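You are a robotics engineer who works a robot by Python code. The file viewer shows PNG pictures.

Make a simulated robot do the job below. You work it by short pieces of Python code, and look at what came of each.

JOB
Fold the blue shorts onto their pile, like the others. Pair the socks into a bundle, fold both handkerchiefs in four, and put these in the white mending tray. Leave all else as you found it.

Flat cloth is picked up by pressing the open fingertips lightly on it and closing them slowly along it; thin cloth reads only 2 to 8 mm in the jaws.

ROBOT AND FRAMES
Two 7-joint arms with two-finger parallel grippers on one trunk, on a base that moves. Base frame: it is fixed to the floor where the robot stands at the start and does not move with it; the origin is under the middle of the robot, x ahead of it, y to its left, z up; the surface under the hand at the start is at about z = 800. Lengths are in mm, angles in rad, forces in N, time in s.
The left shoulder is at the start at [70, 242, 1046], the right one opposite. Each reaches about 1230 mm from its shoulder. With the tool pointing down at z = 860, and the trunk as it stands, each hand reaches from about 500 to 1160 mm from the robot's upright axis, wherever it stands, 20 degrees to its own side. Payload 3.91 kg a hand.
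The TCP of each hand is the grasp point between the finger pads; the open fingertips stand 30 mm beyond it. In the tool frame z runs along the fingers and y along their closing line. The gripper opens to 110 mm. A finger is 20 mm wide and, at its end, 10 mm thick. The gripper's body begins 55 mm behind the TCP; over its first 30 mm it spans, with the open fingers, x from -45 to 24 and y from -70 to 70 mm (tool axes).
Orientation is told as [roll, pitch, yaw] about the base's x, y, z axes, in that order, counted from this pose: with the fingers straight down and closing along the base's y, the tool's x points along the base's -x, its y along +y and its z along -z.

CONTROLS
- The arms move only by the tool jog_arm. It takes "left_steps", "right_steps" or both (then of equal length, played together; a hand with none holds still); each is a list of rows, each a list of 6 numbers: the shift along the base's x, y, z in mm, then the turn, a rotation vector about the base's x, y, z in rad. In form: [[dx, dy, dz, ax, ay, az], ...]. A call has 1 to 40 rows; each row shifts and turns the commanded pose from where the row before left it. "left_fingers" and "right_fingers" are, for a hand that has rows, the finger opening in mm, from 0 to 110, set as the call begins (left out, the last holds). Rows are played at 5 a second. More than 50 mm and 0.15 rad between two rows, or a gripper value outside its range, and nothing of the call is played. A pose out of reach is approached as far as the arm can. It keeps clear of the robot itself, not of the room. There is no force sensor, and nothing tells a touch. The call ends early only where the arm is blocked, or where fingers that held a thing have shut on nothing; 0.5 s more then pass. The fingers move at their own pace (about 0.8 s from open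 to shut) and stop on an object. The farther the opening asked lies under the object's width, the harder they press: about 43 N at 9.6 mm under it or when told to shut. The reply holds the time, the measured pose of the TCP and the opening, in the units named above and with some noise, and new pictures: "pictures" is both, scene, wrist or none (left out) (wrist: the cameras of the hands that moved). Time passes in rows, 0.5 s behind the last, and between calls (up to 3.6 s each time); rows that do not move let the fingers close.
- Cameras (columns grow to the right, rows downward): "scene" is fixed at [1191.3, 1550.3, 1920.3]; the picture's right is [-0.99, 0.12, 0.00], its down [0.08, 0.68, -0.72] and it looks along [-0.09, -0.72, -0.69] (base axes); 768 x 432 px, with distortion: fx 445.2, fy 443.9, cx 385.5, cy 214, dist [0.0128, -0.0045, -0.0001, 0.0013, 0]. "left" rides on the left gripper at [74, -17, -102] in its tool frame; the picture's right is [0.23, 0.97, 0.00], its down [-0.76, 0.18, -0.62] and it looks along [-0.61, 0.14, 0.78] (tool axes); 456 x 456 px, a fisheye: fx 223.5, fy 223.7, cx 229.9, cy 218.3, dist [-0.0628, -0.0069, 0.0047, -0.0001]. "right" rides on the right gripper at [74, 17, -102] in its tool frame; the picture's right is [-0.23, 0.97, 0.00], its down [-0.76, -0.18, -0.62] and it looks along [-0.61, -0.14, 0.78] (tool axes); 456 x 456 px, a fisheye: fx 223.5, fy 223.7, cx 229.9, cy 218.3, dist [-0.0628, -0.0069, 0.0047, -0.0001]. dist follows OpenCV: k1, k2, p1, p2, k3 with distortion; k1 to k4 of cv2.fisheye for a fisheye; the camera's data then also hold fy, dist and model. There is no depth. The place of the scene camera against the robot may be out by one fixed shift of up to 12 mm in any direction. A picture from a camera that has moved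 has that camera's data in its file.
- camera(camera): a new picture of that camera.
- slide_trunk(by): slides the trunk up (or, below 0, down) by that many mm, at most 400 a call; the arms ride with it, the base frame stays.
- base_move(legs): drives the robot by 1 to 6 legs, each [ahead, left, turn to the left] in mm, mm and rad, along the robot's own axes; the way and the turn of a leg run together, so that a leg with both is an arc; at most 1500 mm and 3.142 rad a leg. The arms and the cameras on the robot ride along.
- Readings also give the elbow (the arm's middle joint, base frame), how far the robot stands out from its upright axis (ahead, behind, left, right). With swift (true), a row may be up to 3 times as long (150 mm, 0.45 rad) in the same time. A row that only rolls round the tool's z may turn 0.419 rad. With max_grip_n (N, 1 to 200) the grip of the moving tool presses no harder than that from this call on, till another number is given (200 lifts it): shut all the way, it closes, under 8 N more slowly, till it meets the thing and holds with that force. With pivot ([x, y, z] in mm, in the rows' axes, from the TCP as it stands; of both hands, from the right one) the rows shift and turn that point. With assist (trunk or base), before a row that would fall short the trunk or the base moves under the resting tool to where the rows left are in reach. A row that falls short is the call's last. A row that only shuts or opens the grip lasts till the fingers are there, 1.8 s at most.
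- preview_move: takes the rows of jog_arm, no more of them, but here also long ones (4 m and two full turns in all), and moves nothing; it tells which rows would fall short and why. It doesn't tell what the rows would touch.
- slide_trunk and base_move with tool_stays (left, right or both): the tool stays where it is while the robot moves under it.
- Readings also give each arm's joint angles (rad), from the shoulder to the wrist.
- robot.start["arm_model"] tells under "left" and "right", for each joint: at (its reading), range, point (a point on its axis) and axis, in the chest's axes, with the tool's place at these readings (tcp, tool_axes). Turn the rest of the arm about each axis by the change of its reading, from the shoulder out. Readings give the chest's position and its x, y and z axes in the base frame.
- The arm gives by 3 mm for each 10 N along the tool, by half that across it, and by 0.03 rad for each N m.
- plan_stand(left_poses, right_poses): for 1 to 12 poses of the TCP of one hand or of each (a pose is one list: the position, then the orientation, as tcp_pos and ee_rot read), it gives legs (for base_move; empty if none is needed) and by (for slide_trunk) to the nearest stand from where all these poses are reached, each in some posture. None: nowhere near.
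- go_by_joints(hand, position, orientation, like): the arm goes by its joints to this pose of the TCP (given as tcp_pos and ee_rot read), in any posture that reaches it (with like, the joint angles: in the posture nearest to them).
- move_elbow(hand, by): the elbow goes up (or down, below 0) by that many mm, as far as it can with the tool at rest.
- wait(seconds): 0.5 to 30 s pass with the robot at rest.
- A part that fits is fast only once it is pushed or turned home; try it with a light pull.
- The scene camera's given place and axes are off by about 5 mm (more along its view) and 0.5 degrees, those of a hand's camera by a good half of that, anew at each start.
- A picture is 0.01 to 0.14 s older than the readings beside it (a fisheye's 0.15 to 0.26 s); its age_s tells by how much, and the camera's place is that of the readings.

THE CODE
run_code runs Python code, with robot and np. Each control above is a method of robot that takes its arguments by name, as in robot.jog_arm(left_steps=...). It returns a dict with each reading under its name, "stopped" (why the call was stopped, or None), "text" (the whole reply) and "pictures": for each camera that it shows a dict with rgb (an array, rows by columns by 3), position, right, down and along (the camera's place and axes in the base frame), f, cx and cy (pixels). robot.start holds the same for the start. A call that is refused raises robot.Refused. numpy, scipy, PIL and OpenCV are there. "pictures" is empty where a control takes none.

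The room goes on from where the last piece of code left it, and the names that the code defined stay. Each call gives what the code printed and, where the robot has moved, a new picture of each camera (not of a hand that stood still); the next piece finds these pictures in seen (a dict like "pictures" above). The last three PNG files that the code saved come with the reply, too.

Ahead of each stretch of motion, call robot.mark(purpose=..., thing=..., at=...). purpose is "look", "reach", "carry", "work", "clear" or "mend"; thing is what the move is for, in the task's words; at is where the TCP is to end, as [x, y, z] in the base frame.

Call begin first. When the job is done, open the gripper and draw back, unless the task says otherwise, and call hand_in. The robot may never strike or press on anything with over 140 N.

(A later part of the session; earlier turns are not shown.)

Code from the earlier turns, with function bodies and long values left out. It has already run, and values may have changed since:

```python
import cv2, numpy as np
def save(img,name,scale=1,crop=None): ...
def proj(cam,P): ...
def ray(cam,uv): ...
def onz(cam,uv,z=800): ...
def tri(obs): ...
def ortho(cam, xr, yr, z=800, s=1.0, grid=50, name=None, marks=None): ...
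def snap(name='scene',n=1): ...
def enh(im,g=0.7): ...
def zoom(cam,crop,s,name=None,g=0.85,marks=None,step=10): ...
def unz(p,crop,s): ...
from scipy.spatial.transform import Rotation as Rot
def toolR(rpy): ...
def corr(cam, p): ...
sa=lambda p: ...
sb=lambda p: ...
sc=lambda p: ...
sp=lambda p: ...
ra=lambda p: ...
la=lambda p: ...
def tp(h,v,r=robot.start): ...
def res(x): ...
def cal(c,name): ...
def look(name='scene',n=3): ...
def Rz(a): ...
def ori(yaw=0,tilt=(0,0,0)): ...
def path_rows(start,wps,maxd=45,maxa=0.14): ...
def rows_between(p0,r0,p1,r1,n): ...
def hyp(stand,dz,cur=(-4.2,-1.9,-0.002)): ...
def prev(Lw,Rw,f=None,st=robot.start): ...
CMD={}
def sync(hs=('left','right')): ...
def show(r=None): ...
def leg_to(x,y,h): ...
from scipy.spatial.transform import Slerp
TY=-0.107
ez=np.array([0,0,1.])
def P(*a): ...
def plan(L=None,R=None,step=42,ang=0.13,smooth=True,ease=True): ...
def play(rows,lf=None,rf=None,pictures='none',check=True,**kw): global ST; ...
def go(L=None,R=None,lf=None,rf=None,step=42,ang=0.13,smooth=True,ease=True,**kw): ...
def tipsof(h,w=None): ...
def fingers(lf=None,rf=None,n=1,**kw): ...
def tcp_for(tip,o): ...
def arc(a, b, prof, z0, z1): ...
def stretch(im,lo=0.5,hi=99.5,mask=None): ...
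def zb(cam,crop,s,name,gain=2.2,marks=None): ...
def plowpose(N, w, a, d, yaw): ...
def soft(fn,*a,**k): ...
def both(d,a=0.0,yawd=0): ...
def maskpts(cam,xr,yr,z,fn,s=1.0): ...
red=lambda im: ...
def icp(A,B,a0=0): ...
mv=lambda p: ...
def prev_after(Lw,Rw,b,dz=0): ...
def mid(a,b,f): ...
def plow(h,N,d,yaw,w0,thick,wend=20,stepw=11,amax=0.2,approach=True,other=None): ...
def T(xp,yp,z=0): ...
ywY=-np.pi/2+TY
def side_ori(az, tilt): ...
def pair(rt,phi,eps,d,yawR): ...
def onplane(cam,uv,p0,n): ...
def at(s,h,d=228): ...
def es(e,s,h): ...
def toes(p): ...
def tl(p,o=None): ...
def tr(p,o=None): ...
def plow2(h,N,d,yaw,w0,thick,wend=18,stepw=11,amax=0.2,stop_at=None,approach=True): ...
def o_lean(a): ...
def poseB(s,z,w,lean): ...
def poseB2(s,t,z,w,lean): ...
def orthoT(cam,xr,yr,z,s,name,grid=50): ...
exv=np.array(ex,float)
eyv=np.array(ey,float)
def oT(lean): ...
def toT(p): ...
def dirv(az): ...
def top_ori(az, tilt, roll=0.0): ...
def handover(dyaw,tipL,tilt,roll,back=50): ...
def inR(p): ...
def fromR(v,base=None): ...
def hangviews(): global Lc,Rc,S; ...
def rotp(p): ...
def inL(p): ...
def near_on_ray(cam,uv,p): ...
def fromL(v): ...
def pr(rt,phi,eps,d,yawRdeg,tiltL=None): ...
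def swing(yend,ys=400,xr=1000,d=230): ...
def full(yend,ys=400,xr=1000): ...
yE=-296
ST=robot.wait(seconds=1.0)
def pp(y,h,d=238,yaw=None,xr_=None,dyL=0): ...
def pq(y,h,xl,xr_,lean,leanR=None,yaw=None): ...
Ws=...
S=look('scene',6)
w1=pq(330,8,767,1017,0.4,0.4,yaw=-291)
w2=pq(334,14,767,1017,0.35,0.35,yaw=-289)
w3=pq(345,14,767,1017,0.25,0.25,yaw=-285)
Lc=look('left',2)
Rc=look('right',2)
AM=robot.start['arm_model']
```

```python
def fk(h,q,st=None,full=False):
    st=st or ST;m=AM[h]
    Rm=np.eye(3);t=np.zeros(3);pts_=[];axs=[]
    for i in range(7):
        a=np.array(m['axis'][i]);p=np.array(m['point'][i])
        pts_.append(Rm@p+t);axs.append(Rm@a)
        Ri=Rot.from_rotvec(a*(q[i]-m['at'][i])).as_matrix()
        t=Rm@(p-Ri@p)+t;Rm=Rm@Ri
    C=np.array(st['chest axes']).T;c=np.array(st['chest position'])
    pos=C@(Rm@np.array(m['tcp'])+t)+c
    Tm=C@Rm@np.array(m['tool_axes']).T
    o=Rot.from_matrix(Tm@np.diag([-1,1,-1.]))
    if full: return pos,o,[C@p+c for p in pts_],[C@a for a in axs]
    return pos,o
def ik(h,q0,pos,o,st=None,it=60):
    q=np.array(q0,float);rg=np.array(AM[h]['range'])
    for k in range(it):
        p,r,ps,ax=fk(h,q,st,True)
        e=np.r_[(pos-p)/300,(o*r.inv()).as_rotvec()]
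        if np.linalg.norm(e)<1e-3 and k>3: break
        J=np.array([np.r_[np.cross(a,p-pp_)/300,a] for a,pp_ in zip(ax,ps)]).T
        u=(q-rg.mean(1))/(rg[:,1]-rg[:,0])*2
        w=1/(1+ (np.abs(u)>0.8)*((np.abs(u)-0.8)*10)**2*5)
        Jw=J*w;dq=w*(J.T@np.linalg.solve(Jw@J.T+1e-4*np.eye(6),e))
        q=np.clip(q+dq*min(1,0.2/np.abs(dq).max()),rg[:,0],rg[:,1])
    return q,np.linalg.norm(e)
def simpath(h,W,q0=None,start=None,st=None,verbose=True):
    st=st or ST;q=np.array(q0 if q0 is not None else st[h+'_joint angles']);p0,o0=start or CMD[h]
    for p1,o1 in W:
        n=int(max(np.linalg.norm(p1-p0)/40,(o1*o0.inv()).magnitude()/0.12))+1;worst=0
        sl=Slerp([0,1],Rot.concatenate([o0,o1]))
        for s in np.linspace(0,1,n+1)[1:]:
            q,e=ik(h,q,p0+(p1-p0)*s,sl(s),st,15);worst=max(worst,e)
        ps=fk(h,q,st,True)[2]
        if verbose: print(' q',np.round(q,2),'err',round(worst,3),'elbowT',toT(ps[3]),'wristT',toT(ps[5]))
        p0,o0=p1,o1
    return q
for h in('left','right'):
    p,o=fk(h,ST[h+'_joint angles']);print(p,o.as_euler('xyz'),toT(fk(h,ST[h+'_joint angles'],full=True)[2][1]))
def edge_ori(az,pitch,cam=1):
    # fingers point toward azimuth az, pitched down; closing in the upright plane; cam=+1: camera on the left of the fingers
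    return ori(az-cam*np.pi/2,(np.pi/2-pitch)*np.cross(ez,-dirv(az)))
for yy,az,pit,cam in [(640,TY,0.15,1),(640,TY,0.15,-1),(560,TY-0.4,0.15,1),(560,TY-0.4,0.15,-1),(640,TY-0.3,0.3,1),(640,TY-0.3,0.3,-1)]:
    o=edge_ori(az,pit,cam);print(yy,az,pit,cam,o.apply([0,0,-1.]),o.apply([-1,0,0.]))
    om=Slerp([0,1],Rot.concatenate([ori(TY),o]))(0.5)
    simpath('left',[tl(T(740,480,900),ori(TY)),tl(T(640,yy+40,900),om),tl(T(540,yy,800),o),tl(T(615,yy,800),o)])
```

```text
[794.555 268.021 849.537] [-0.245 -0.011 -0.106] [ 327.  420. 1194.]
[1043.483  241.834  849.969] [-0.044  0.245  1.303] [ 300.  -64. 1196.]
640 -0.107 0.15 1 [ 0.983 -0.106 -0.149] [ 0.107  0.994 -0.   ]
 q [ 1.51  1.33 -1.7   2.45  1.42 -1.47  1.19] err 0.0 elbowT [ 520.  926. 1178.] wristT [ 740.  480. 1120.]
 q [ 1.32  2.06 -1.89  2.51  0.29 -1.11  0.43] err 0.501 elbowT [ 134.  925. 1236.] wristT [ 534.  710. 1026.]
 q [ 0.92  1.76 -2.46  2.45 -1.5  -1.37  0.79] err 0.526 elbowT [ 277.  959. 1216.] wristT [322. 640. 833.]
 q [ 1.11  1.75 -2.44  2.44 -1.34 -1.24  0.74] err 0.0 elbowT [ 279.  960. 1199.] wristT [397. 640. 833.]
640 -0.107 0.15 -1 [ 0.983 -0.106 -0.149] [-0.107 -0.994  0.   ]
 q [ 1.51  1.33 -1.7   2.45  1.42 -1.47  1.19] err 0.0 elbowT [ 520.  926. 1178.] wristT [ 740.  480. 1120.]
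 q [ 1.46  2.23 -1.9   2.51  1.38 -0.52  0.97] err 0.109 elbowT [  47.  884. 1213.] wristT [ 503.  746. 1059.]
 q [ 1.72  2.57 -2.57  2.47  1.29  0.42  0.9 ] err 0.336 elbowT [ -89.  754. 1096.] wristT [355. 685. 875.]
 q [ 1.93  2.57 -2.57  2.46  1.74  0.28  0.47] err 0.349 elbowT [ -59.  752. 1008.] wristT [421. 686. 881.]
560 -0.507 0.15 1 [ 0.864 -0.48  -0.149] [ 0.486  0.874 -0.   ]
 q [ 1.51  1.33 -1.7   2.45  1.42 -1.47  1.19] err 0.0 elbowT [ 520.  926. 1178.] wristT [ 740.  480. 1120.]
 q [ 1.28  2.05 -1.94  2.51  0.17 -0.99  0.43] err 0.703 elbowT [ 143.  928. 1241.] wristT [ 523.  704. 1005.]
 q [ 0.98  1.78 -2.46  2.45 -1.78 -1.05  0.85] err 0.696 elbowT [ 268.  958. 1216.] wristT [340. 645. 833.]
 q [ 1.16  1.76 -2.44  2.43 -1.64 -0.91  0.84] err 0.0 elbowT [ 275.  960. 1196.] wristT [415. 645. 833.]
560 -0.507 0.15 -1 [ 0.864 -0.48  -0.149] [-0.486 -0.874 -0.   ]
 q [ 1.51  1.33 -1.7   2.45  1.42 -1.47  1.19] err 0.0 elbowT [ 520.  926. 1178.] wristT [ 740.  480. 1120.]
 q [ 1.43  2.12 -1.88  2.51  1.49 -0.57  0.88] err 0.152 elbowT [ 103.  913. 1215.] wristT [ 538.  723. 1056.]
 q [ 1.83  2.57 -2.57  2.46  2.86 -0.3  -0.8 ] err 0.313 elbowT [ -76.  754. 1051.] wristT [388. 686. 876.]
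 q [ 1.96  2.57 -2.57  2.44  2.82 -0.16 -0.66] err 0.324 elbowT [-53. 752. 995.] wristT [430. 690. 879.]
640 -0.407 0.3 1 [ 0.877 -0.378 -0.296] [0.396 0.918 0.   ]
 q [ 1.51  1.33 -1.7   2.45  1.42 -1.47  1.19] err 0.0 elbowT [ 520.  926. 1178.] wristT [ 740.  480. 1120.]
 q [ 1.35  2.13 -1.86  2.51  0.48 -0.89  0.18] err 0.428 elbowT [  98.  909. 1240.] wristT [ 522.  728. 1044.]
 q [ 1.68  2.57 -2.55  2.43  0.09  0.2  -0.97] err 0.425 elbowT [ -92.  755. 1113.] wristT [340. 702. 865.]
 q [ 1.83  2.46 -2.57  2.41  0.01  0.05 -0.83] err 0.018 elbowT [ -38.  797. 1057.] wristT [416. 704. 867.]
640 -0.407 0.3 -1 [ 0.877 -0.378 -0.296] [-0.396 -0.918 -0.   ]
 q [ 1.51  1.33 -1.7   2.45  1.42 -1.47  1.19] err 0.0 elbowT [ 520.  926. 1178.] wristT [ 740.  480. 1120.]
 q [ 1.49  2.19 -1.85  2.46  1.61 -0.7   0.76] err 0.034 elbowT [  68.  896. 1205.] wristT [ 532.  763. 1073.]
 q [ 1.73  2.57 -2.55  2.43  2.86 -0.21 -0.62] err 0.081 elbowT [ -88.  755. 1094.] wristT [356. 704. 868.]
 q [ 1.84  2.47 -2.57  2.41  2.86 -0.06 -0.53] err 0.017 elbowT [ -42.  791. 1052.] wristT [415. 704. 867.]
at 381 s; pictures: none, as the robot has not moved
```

```python
def raised(dz):
    s=dict(ST);s['chest position']=list(np.array(ST['chest position'])+[0,0,dz]);return s
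for dz,yy,daz,pit in [(130,620,0,0.2),(130,520,-0.25,0.2),(180,520,-0.2,0.2),(180,450,-0.2,0.15),(220,450,0,0.15)]:
    st=raised(dz);o=edge_ori(TY+daz,pit,1);print(dz,yy,daz,pit)
    q0,e=ik('left',ST['left_joint angles'],*tl(T(780,400,900),ori(TY)),st)
    sl=Slerp([0,1],Rot.concatenate([ori(TY),o]))
    f_=o.apply([0,0,-1.])
    simpath('left',[tl(T(800,yy,930),sl(0.55)),tl(T(680,yy+20,920),sl(0.9)),tl(T(560,yy+20,860),o),tl(T(613,yy,802)-60*f_,o),tl(T(613,yy,802),o),tl(T(680,yy,930),o),tl(T(900,700,1010),edge_ori(TY,0.7)),tl(T(1215,972,945),oT(0.5)),tl(T(1150,972,815),oT(0.6))],q0=q0,start=tl(T(780,400,900),ori(TY)),st=st)
```

```text
130 620 0 0.2
 q [ 1.38  1.49 -2.04  2.44  0.17 -1.27  0.67] err 0.0 elbowT [ 428.  952. 1291.] wristT [ 654.  557. 1082.]
 q [ 1.08  1.68 -2.24  2.47 -0.94 -1.17  0.7 ] err 0.0 elbowT [ 317.  962. 1317.] wristT [472. 618. 987.]
 q [ 0.77  1.58 -2.32  2.34 -1.38 -1.45  0.79] err 0.0 elbowT [ 353.  960. 1288.] wristT [344. 640. 904.]
 q [ 0.71  1.44 -2.33  2.27 -1.35 -1.56  0.78] err 0.0 elbowT [ 402.  949. 1230.] wristT [339. 620. 858.]
 q [ 0.81  1.41 -2.31  2.24 -1.26 -1.49  0.79] err 0.0 elbowT [ 421.  945. 1226.] wristT [397. 620. 846.]
 q [ 1.08  1.67 -2.27  2.45 -1.13 -1.18  0.65] err 0.0 elbowT [ 325.  962. 1312.] wristT [464. 620. 974.]
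 q [ 1.36  1.67 -1.76  2.24  0.48 -0.68 -0.39] err 0.0 elbowT [ 339.  962. 1319.] wristT [ 732.  700. 1152.]
 q [ 1.37  1.07 -1.64  0.86  1.76 -0.82 -1.78] err 0.0 elbowT [ 637.  860. 1260.] wristT [1110.  972. 1138.]
 q [ 1.16  1.15 -1.65  1.    1.81 -0.51 -1.78] err 0.0 elbowT [ 586.  884. 1218.] wristT [1026.  972.  997.]
130 520 -0.25 0.2
 q [ 1.38  1.32 -2.08  2.49  0.1  -1.33  0.74] err 0.0 elbowT [ 512.  927. 1273.] wristT [ 642.  484. 1079.]
 q [ 1.07  1.56 -2.26  2.51 -1.02 -1.14  0.62] err 0.064 elbowT [ 377.  958. 1283.] wristT [472. 567. 985.]
 q [ 0.75  1.48 -2.32  2.38 -1.49 -1.33  0.67] err 0.0 elbowT [ 389.  953. 1249.] wristT [351. 593. 904.]
 q [ 0.71  1.37 -2.32  2.3  -1.47 -1.41  0.68] err 0.0 elbowT [ 423.  940. 1205.] wristT [347. 588. 858.]
 q [ 0.81  1.32 -2.3   2.27 -1.37 -1.37  0.67] err 0.0 elbowT [ 453.  931. 1193.] wristT [404. 573. 846.]
 q [ 1.07  1.55 -2.27  2.48 -1.21 -1.09  0.57] err 0.0 elbowT [ 380.  958. 1281.] wristT [471. 573. 974.]
 q [ 1.41  1.67 -1.81  2.24  0.49 -0.69 -0.4 ] err 0.0 elbowT [ 338.  962. 1316.] wristT [ 732.  700. 1152.]
 q [ 1.4   1.07 -1.7   0.86  1.79 -0.81 -1.78] err 0.0 elbowT [ 639.  859. 1267.] wristT [1110.  972. 1138.]
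 q [ 1.2   1.15 -1.7   1.    1.84 -0.5  -1.79] err 0.0 elbowT [ 589.  884. 1224.] wristT [1026.  972.  997.]
180 520 -0.2 0.2
 q [ 1.33  1.26 -2.13  2.42  0.03 -1.35  0.83] err 0.0 elbowT [ 541.  913. 1305.] wristT [ 644.  479. 1080.]
 q [ 1.01  1.43 -2.28  2.42 -1.03 -1.27  0.67] err 0.0 elbowT [ 429.  947. 1297.] wristT [471. 557. 986.]
 q [ 0.72  1.35 -2.32  2.29 -1.43 -1.46  0.68] err 0.0 elbowT [ 429.  937. 1248.] wristT [349. 583. 904.]
 q [ 0.67  1.25 -2.32  2.2  -1.41 -1.53  0.7 ] err 0.0 elbowT [ 456.  918. 1204.] wristT [344. 575. 858.]
 q [ 0.76  1.21 -2.31  2.17 -1.31 -1.47  0.7 ] err 0.0 elbowT [ 485.  908. 1199.] wristT [402. 563. 846.]
 q [ 1.    1.42 -2.29  2.4  -1.2  -1.24  0.6 ] err 0.0 elbowT [ 432.  946. 1294.] wristT [469. 563. 974.]
 q [ 1.53  1.63 -2.03  2.2   0.34 -0.65 -0.27] err 0.0 elbowT [ 356.  961. 1355.] wristT [ 732.  700. 1152.]
 q [ 1.42  1.02 -1.9   0.8   1.99 -0.7  -1.86] err 0.0 elbowT [ 659.  844. 1314.] wristT [1110.  972. 1138.]
 q [ 1.21  1.08 -1.86  0.91  2.07 -0.41 -1.93] err 0.0 elbowT [ 615.  865. 1262.] wristT [1026.  972.  997.]
180 450 -0.2 0.15
 q [ 1.34  1.06 -2.16  2.43  0.05 -1.53  0.95] err 0.0 elbowT [ 629.  861. 1285.] wristT [ 640.  407. 1075.]
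 q [ 1.02  1.22 -2.33  2.44 -0.99 -1.51  0.61] err 0.0 elbowT [ 519.  909. 1241.] wristT [468. 487. 976.]
 q [ 0.73  1.17 -2.36  2.31 -1.39 -1.62  0.55] err 0.0 elbowT [ 490.  899. 1178.] wristT [347. 513. 893.]
 q [ 0.69  1.08 -2.36  2.21 -1.37 -1.68  0.59] err 0.0 elbowT [ 509.  873. 1139.] wristT [342. 505. 844.]
 q [ 0.78  1.04 -2.35  2.18 -1.27 -1.63  0.61] err 0.0 elbowT [ 541.  862. 1143.] wristT [400. 493. 835.]
 q [ 1.02  1.22 -2.35  2.42 -1.16 -1.46  0.5 ] err 0.0 elbowT [ 520.  908. 1238.] wristT [467. 493. 963.]
 q [ 1.74  1.64 -2.23  2.2   0.35 -0.66 -0.3 ] err 0.0 elbowT [ 352.  961. 1348.] wristT [ 732.  700. 1152.]
 q [ 1.53  0.99 -2.15  0.8   2.18 -0.64 -1.91] err 0.0 elbowT [ 671.  837. 1339.] wristT [1110.  972. 1138.]
 q [ 1.32  1.06 -2.08  0.91  2.27 -0.36 -2.03] err 0.0 elbowT [ 630.  860. 1282.] wristT [1026.  972.  997.]
220 450 0 0.15
 q [ 1.31  0.97 -2.18  2.36  0.11 -1.62  1.05] err 0.0 elbowT [ 664.  831. 1305.] wristT [ 651.  385. 1078.]
 q [ 1.    1.05 -2.36  2.37 -0.85 -1.79  0.67] err 0.0 elbowT [ 581.  863. 1233.] wristT [469. 448. 978.]
 q [ 0.69  1.01 -2.36  2.23 -1.23 -1.89  0.57] err 0.0 elbowT [ 527.  853. 1157.] wristT [342. 470. 893.]
 q [ 0.63  0.92 -2.33  2.13 -1.2  -1.92  0.6 ] err 0.0 elbowT [ 535.  821. 1115.] wristT [336. 450. 844.]
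 q [ 0.75  0.9  -2.36  2.1  -1.09 -1.87  0.66] err 0.0 elbowT [ 573.  812. 1132.] wristT [395. 450. 835.]
 q [ 1.    1.03 -2.39  2.35 -1.01 -1.78  0.54] err 0.0 elbowT [ 589.  856. 1227.] wristT [462. 450. 963.]
 q [ 1.81  1.59 -2.39  2.16  0.2  -0.63 -0.16] err 0.0 elbowT [ 375.  959. 1389.] wristT [ 732.  700. 1152.]
 q [ 1.53  0.92 -2.33  0.74  2.46 -0.58 -2.05] err 0.0 elbowT [ 695.  816. 1371.] wristT [1110.  972. 1138.]
 q [ 1.29  0.99 -2.18  0.82  2.59 -0.32 -2.25] err 0.0 elbowT [ 654.  838. 1303.] wristT [1026.  972.  997.]
at 381 s; pictures: none, as the robot has not moved
```

```python
w4=pq(368,16,767,1019,0.15,0.15,yaw=-280);w5=pq(380,40,767,1019,0.05,0.05,yaw=-272)
robot.mark(purpose='clear',thing='green handkerchief',at=(w5[0][0]+P(0,0,180)).tolist())
soft(go,L=[w4[0],w5[0]],R=[w4[1],w5[1]],step=14,ease=False)
ST=robot.slide_trunk(by=180);sync();show()
S=look('scene',6);Lc=look('left',2);Rc=look('right',2)
orthoT(S,(700,1100),(100,450),801,2.3,'a.png')
orthoT(Lc,(700,1100),(100,450),801,2.3,'b.png')
orthoT(Rc,(700,1100),(100,450),801,2.3,'c.png')
```

```text
left [803.4, 298.1, 1049.6] [-0.049, -0.002, -0.105] w 33.7 cmd [ 803.4  298.1 1049.6] q [ 1.43  1.09 -1.74  2.4   1.31 -1.37  1.39] elb [716.0, 791.0, 1331.0]
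right [1054.3, 270.9, 1047.7] [0.005, 0.054, 1.531] w 33.7 cmd [1054.3  270.9 1047.7] q [ 1.84 -0.12 -2.21  1.37 -1.13  1.05  2.72] elb [817.0, -91.0, 1499.0]
t 385.4 base [260.7, 152.4, -0.164] chest [273.4, 154.7, 1374.7]
at 385 s; pictures: scene, right, left, a.png, b.png, c.png
```

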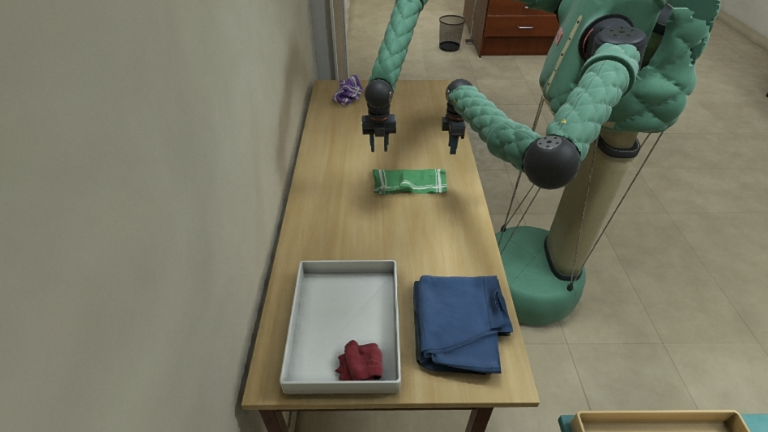

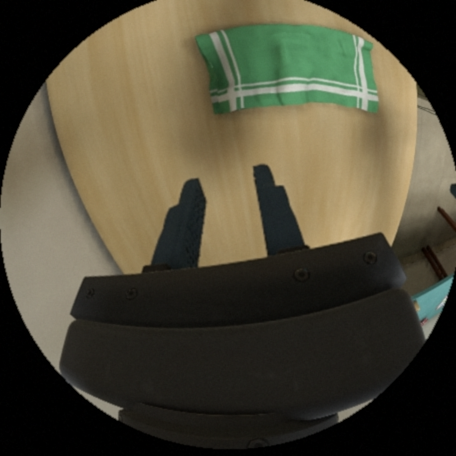

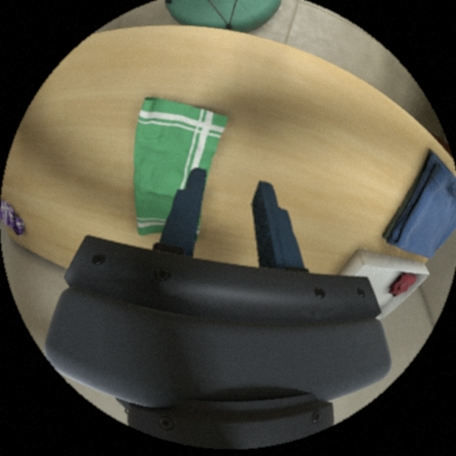

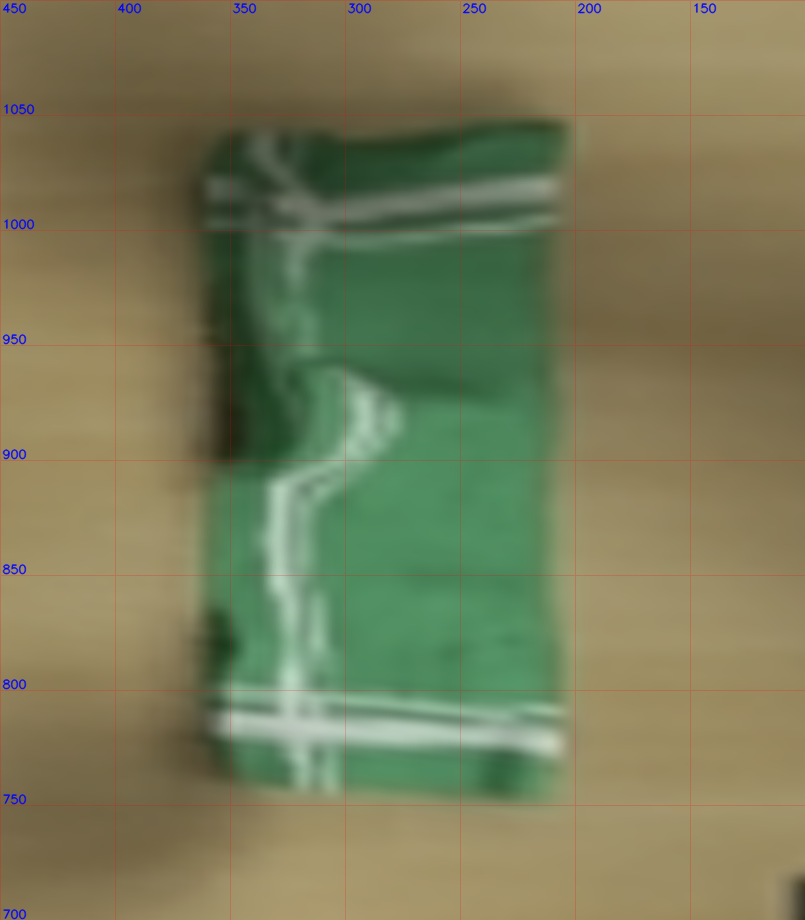

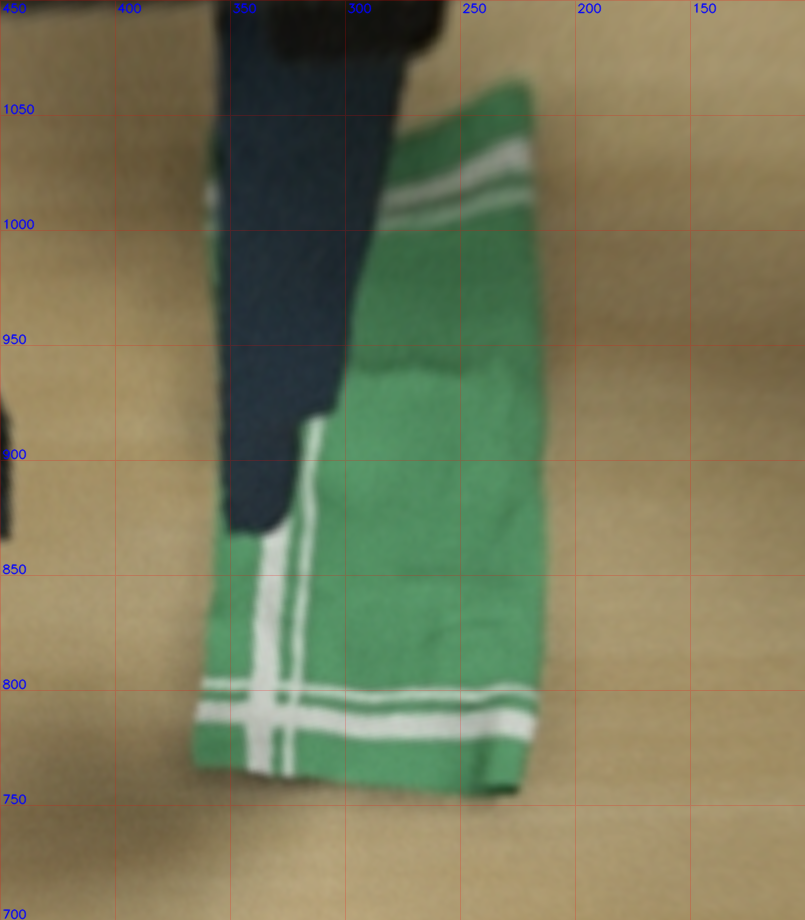

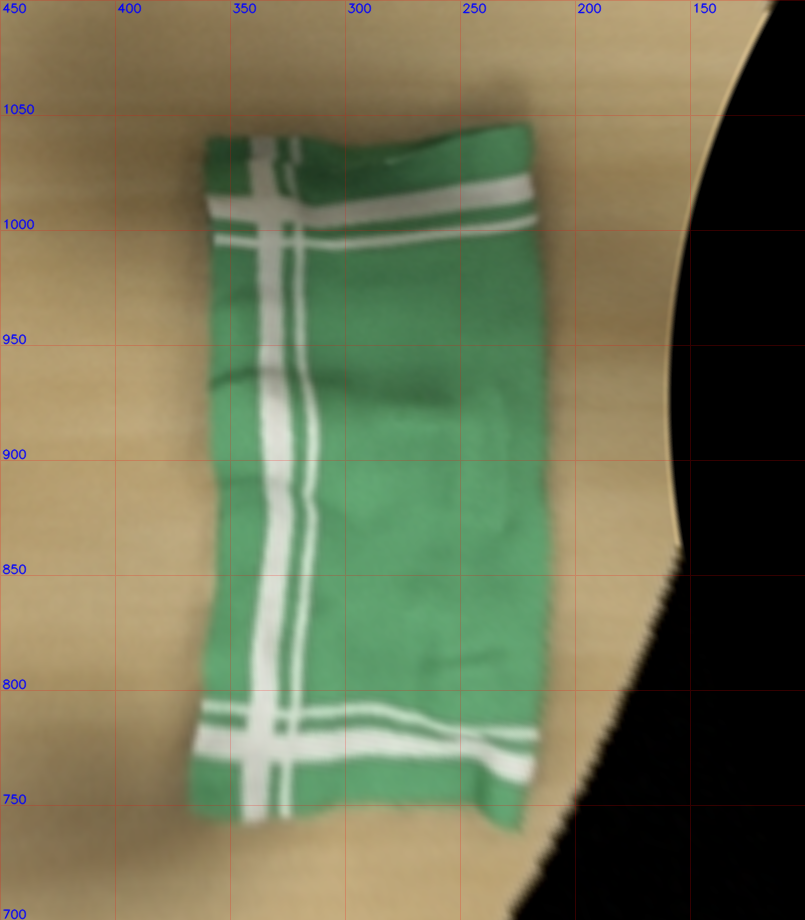

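```python
yG=450;oE=edge_ori(TY-0.15,0.15,1);fE=oE.apply([0,0,-1.])
slE=Slerp([0,1],Rot.concatenate([ori(TY),oE]))
Lw=[tl(T(805,455,965),slE(0.5)),tl(T(690,490,930),slE(0.9)),tl(T(565,480,865),oE),tl(T(613,yG,805)-75*fE,oE)]
y0=CMD['right'][1].as_euler('xyz')[2];y1=ywY+2*np.pi
N=T(994,288,797.0)
pdn=plowpose(N,60,0.9/70,exv,ywY)
Rw=[tr(T(1022,350,985),ori(y0+(y1-y0)*0.33)),tr(T(1024,315,930),ori(y0+(y1-y0)*0.66)),tr(T(1024,295,880),ori(y0+(y1-y0)*0.9)),(pdn[0]+P(0,0,45),pdn[1])]
simpath('left',Lw);simpath('right',Rw)
rows=plan(L=Lw,R=Rw,ang=0.14)
print(len(rows['right']),robot.preview_move(left_steps=rows['left'].tolist(),right_steps=rows['right'].tolist())['text'][:500])
```

```text
q [ 1.4   1.08 -2.1   2.47  0.24 -1.56  0.96] err 0.0 elbowT [ 627.  868. 1305.] wristT [ 660.  403. 1122.]
 q [ 1.04  1.26 -2.33  2.45 -0.96 -1.5   0.61] err 0.0 elbowT [ 507.  918. 1255.] wristT [477. 497. 987.]
 q [ 0.73  1.17 -2.36  2.32 -1.37 -1.66  0.55] err 0.0 elbowT [ 490.  901. 1181.] wristT [350. 513. 898.]
 q [ 0.65  1.06 -2.35  2.22 -1.36 -1.75  0.56] err 0.0 elbowT [ 507.  869. 1126.] wristT [325. 494. 849.]
 q [ 1.7   0.   -2.08  1.39 -1.33  1.09  1.73] err 0.0 elbowT [ 842.  -62. 1426.] wristT [1022.  350. 1205.]
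 q [ 1.61  0.06 -2.07  1.39 -1.43  1.08  0.71] err 0.0 elbowT [ 844.  -92. 1379.] wristT [1024.  315. 1150.]
 q [ 1.54  0.08 -2.08  1.37 -1.49  1.06 -0.04] err 0.0 elbowT [ 842. -103. 1343.] wristT [1024.  295. 1100.]
 q [ 1.49  0.08 -2.09  1.33 -1.51  1.04 -0.37] err 0.0 elbowT [ 840. -101. 1315.] wristT [1027.  288. 1062.]
24 every row is in reach
at 385 s; pictures: scene
```

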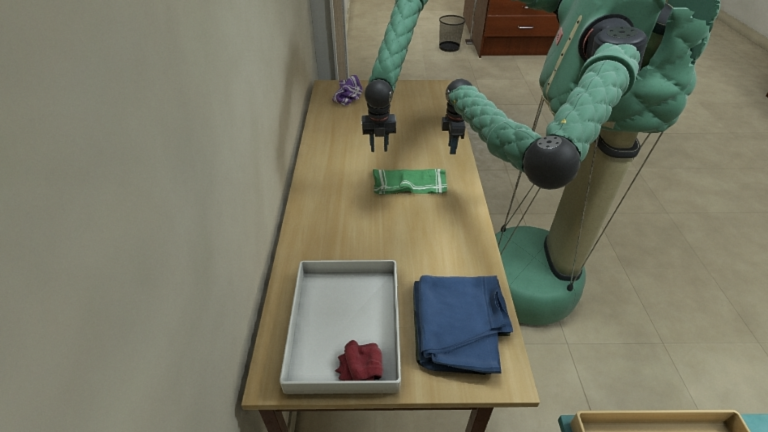

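```python
robot.mark(purpose='reach',thing='green handkerchief',at=pdn[0].tolist())
go(L=Lw,R=Rw,ang=0.14,lf=72,rf=60)
show()
Rc=look('right',2);Lc=look('left',2)
orthoT(Rc,(850,1100),(170,420),801,3.6,'c.png')
zoom(Lc,(0,0,456,456),2,'b.png',step=20)
```

```text
left [556.6, 407.3, 821.7] [1.421, 0.003, -1.826] w 71.7 cmd [557.1 408.3 820.7] q [ 0.42  1.13 -2.08  2.22 -1.43 -1.63  0.52] elb [532.0, 834.0, 1132.0]
right [1048.8, 177.0, 873.1] [-0.012, -0.009, -1.675] w 59.8 cmd [1049.3  177.   871.6] q [ 1.52  0.07 -2.12  1.35 -1.49  1.03 -0.35] elb [821.0, -192.0, 1328.0]
t 390.7 base [260.7, 152.4, -0.164] chest [269.7, 154.5, 1375.6]
at 391 s; pictures: scene, right, left, c.png, b.png
```

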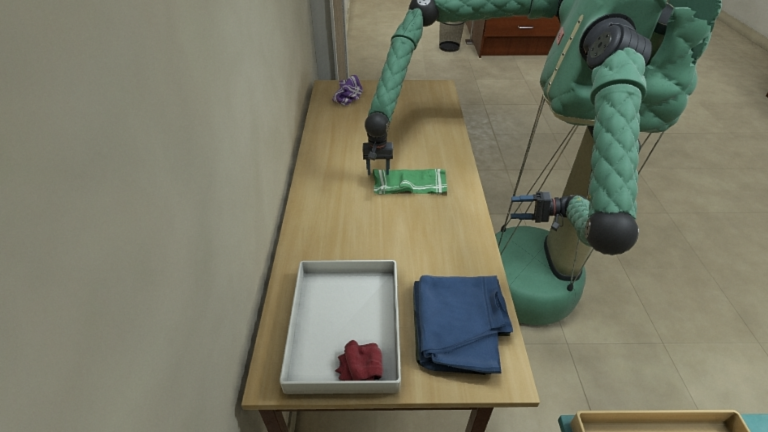

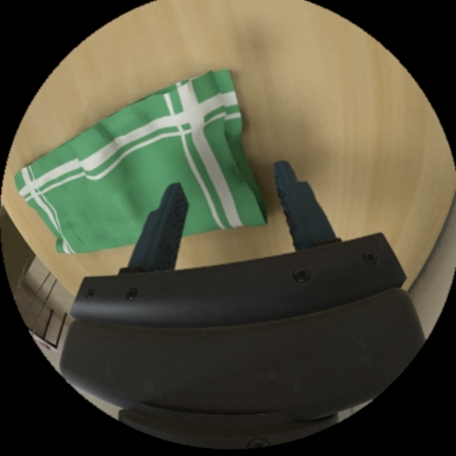

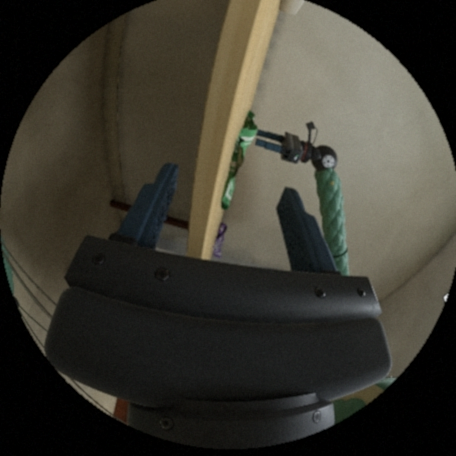

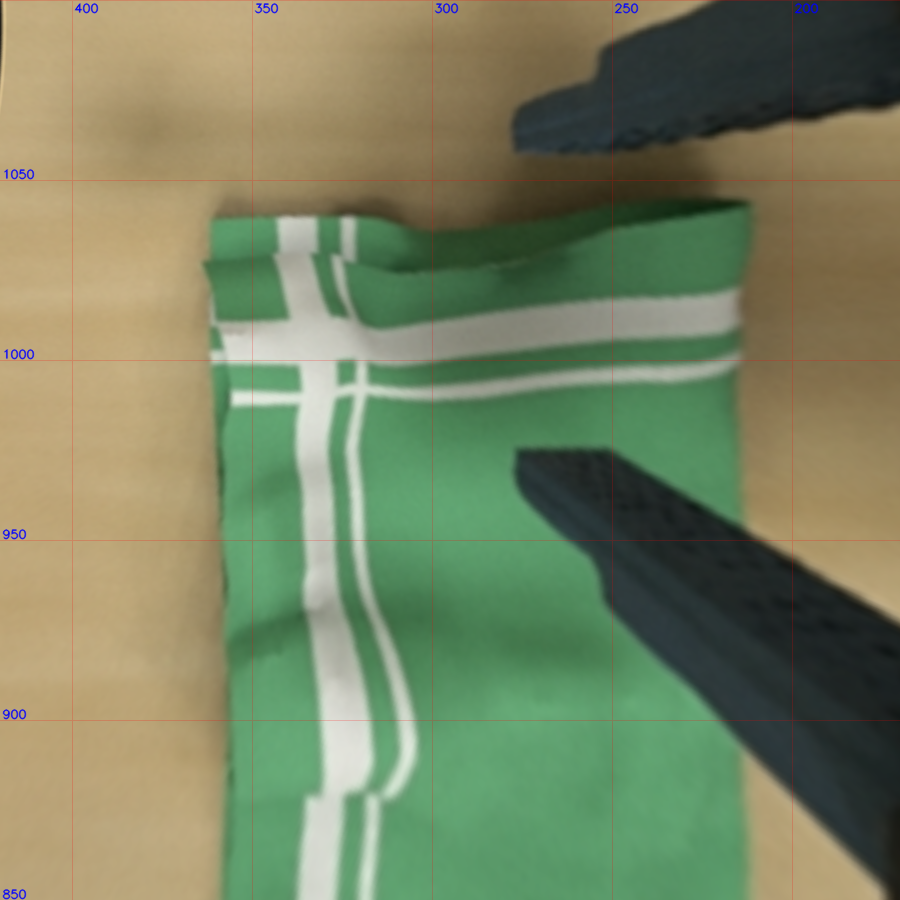

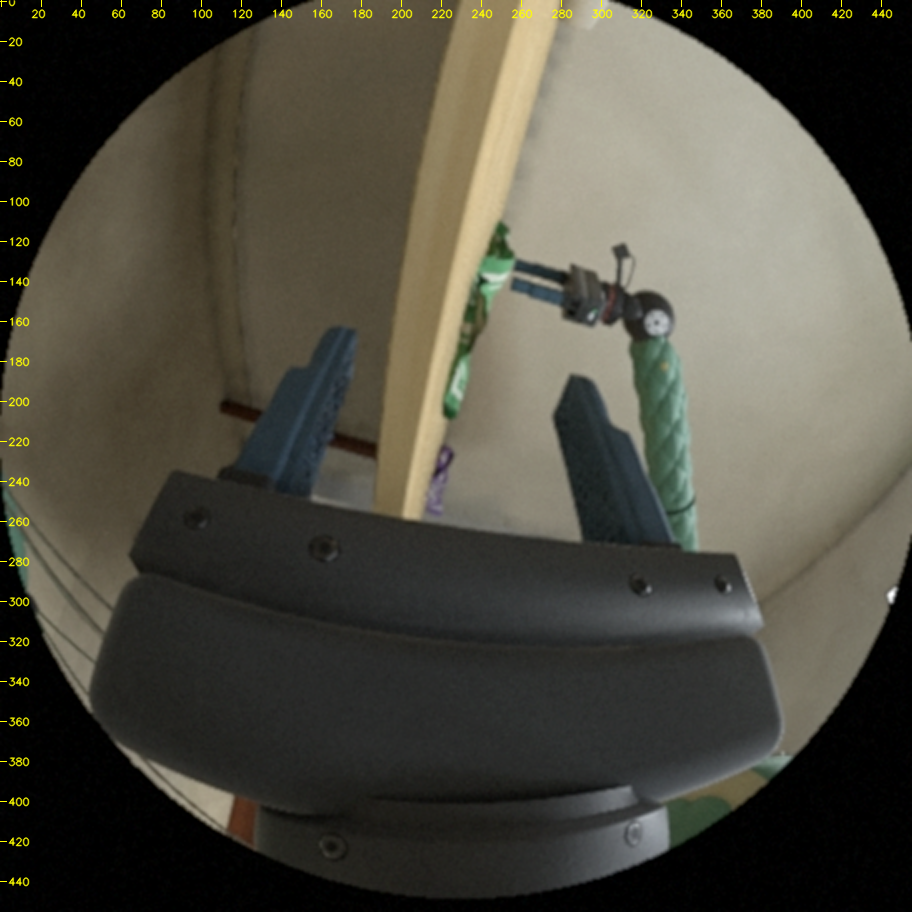

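```python
N=T(988,290,796.8)
p=plowpose(N,60,0.9/70,exv,ywY)
robot.mark(purpose='reach',thing='green handkerchief',at=p[0].tolist())
go(R=[(p[0]+[0,0,14],p[1]),p],step=14)
print(ST['right_tcp_pos'],CMD['right'][0],ST['right_ee_rot'])
for w in (49,38,27,17):
    soft(go,ease=False,check=False,R=[plowpose(N,w,0.9/(w+10),exv,ywY)],rf=float(w))
    print(ST['right_gripper_width'],ST['right_tcp_pos'],ST['right_ee_rot'])
Rc=look('right',2)
zoom(Rc,(90,40,330,270),4,'c.png')
```

```text
[1042.7, 180.1, 830.8] [1043.53   179.582  826.412] [-0.016, -0.007, -1.676]
48.6 [1038.3, 180.5, 830.8] [-0.019, -0.007, -1.676]
35.4 [1032.4, 181.3, 830.8] [-0.026, -0.005, -1.676]
26.5 [1028.1, 181.3, 830.8] [-0.03, -0.005, -1.677]
16.7 [1022.9, 182.5, 831.0] [-0.031, -0.005, -1.677]
at 395 s; pictures: scene, right, c.png
```

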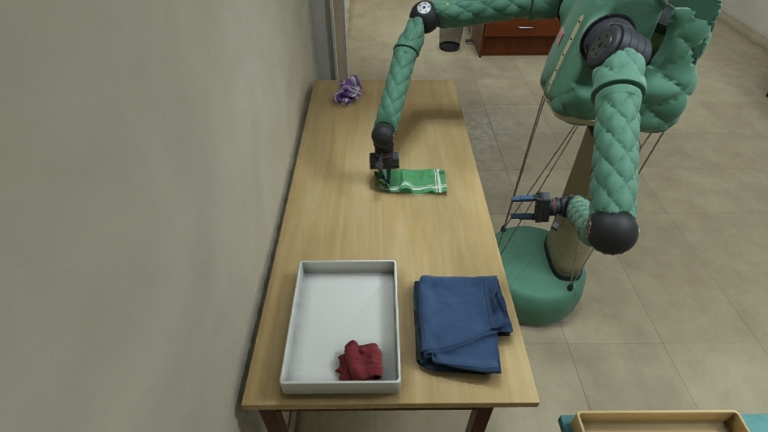

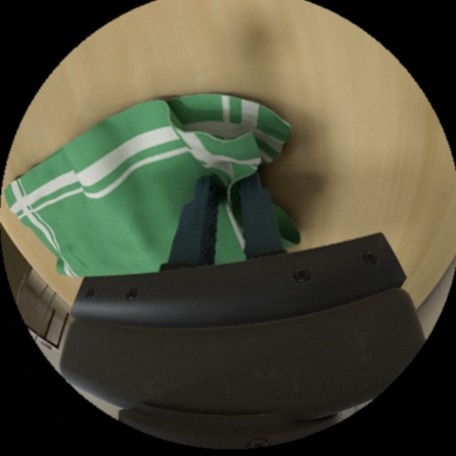

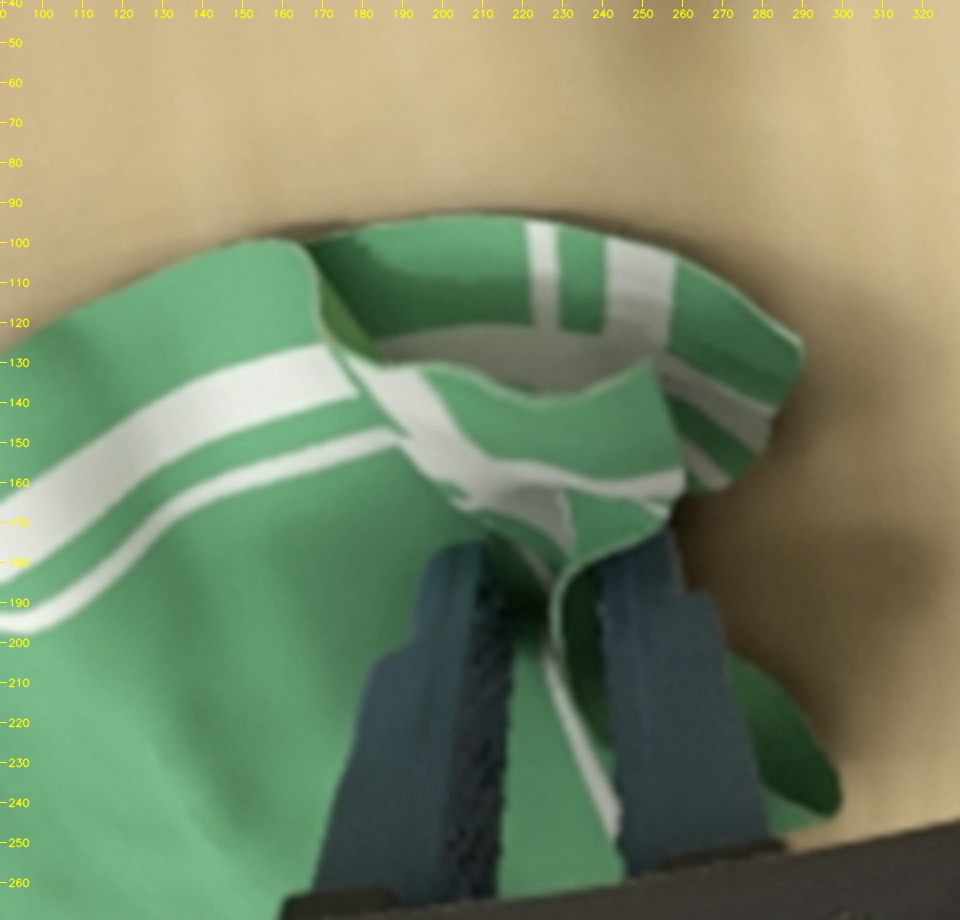

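```python
soft(go,ease=False,check=False,R=[plowpose(N+P(0,0,1.0),5,0.02,exv,ywY)],rf=0)
soft(fingers,rf=0,n=1)
print(ST['right_gripper_width'])
robot.mark(purpose='work',thing='green handkerchief',at=T(800,290,836).tolist())
go(R=[tr(T(988,290,820),ori(ywY)),tr(T(972,290,862),ori(ywY))],step=18)
show()
Rc=look('right',2);S=look('scene',6)
zoom(Rc,(60,40,330,290),3.5,'c.png')
zoom(S,(360,150,455,205),10,'a.png')
```

```text
2.4
left [556.5, 407.4, 821.7] [1.421, 0.003, -1.826] w 71.7 cmd [557.1 408.3 820.7] q [ 0.42  1.13 -2.08  2.22 -1.43 -1.63  0.53] elb [532.0, 833.0, 1133.0]
right [996.8, 185.5, 893.4] [-0.005, -0.005, -1.674] w 2.4 cmd [997.4 184.5 892. ] q [ 1.57  0.09 -2.14  1.51 -1.53  1.   -0.22] elb [821.0, -204.0, 1358.0]
t 398.2 base [260.7, 152.4, -0.164] chest [269.5, 154.5, 1377.1]
at 398 s; pictures: scene, right, c.png, a.png
```

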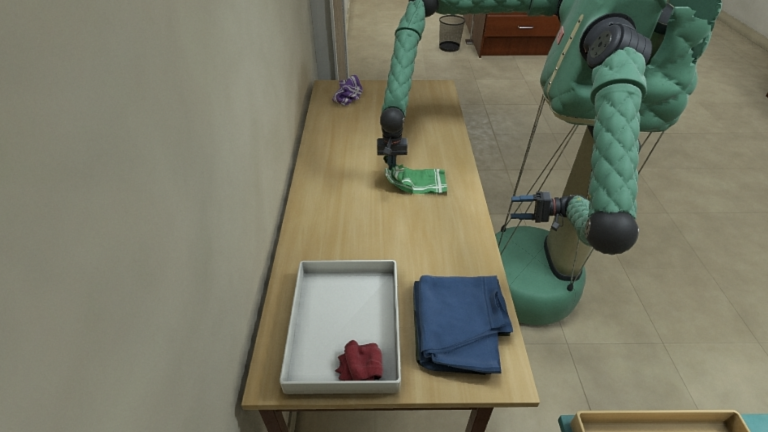

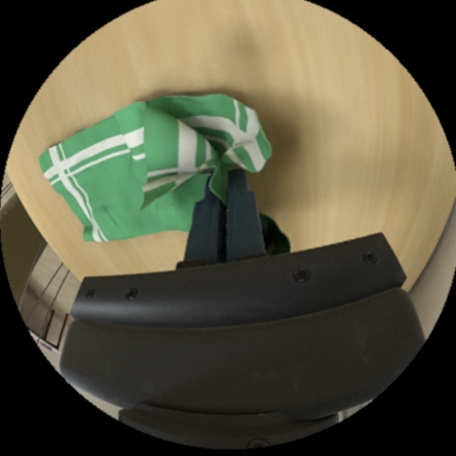

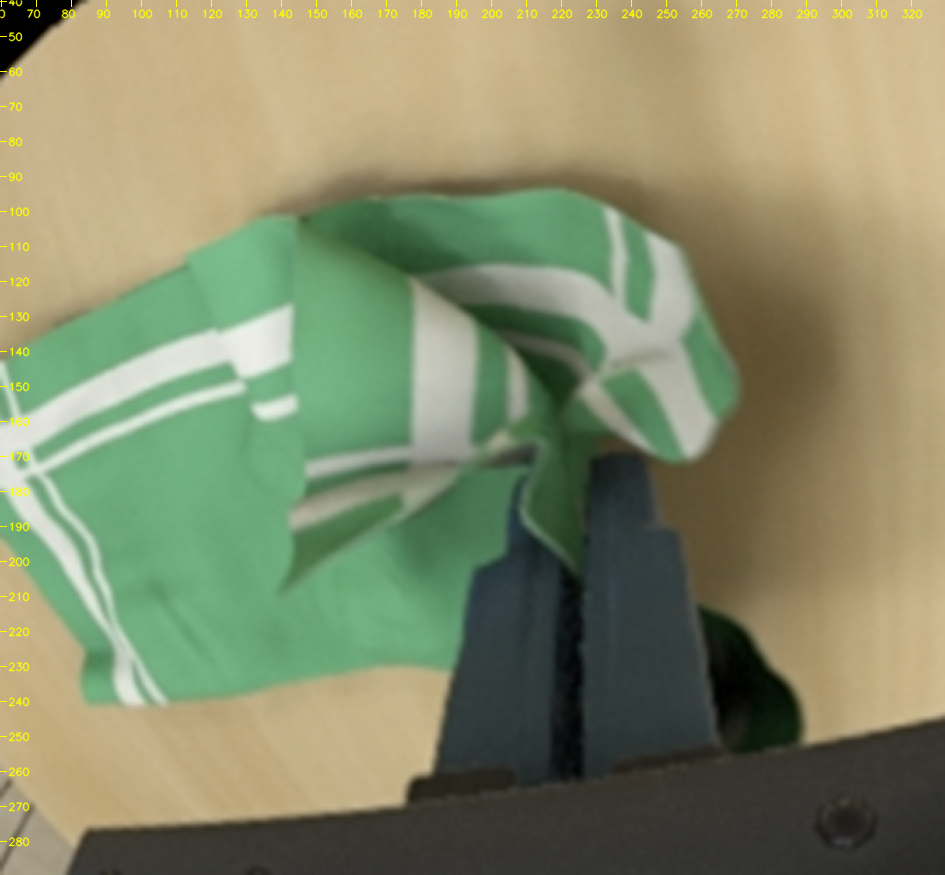

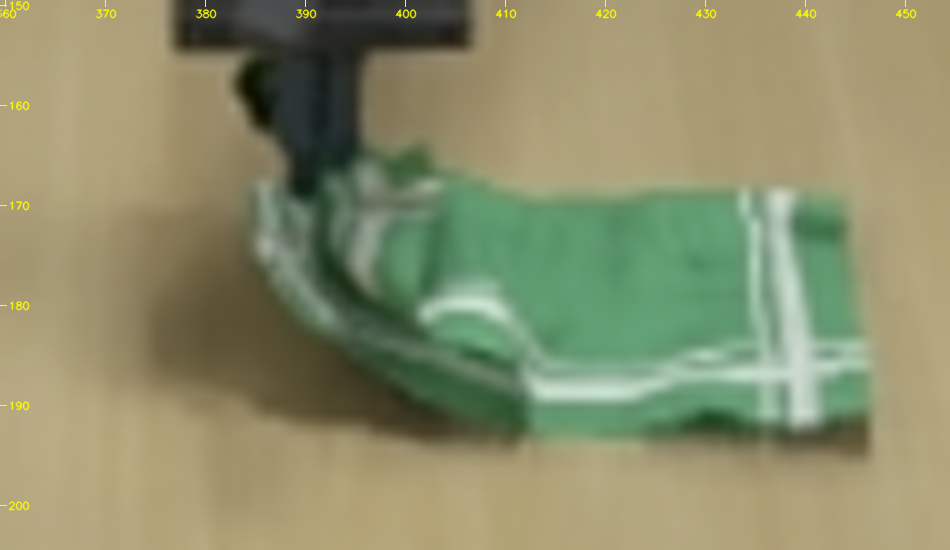

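```python
W=[tr(T(925,290,892),oT(0.1)),tr(T(868,290,885),oT(0.25)),tr(T(820,290,855),oT(0.4)),tr(T(792,290,824),oT(0.5))]
go(R=W,step=24)
show()
Rc=look('right',2);S=look('scene',6);Lc=look('left',2)
orthoT(Rc,(700,1000),(170,420),802,3,'c.png')
zoom(Rc,(80,40,370,290),3.3,'b.png')
orthoT(S,(700,1000),(170,420),802,3,'a.png')
```

```text
left [556.6, 407.4, 822.1] [1.421, 0.003, -1.826] w 71.7 cmd [557.1 408.3 820.7] q [ 0.42  1.13 -2.08  2.23 -1.43 -1.62  0.52] elb [532.0, 834.1, 1132.0]
right [803.1, 206.4, 851.8] [0.494, -0.007, -1.677] w 2.4 cmd [804.1 205.3 850.3] q [ 1.57 -0.03 -2.33  1.99 -2.4   1.2   0.76] elb [829.0, -147.0, 1348.0]
t 400.9 base [260.7, 152.4, -0.164] chest [268.6, 155.1, 1374.0]
at 401 s; pictures: scene, right, c.png, b.png, a.png
```

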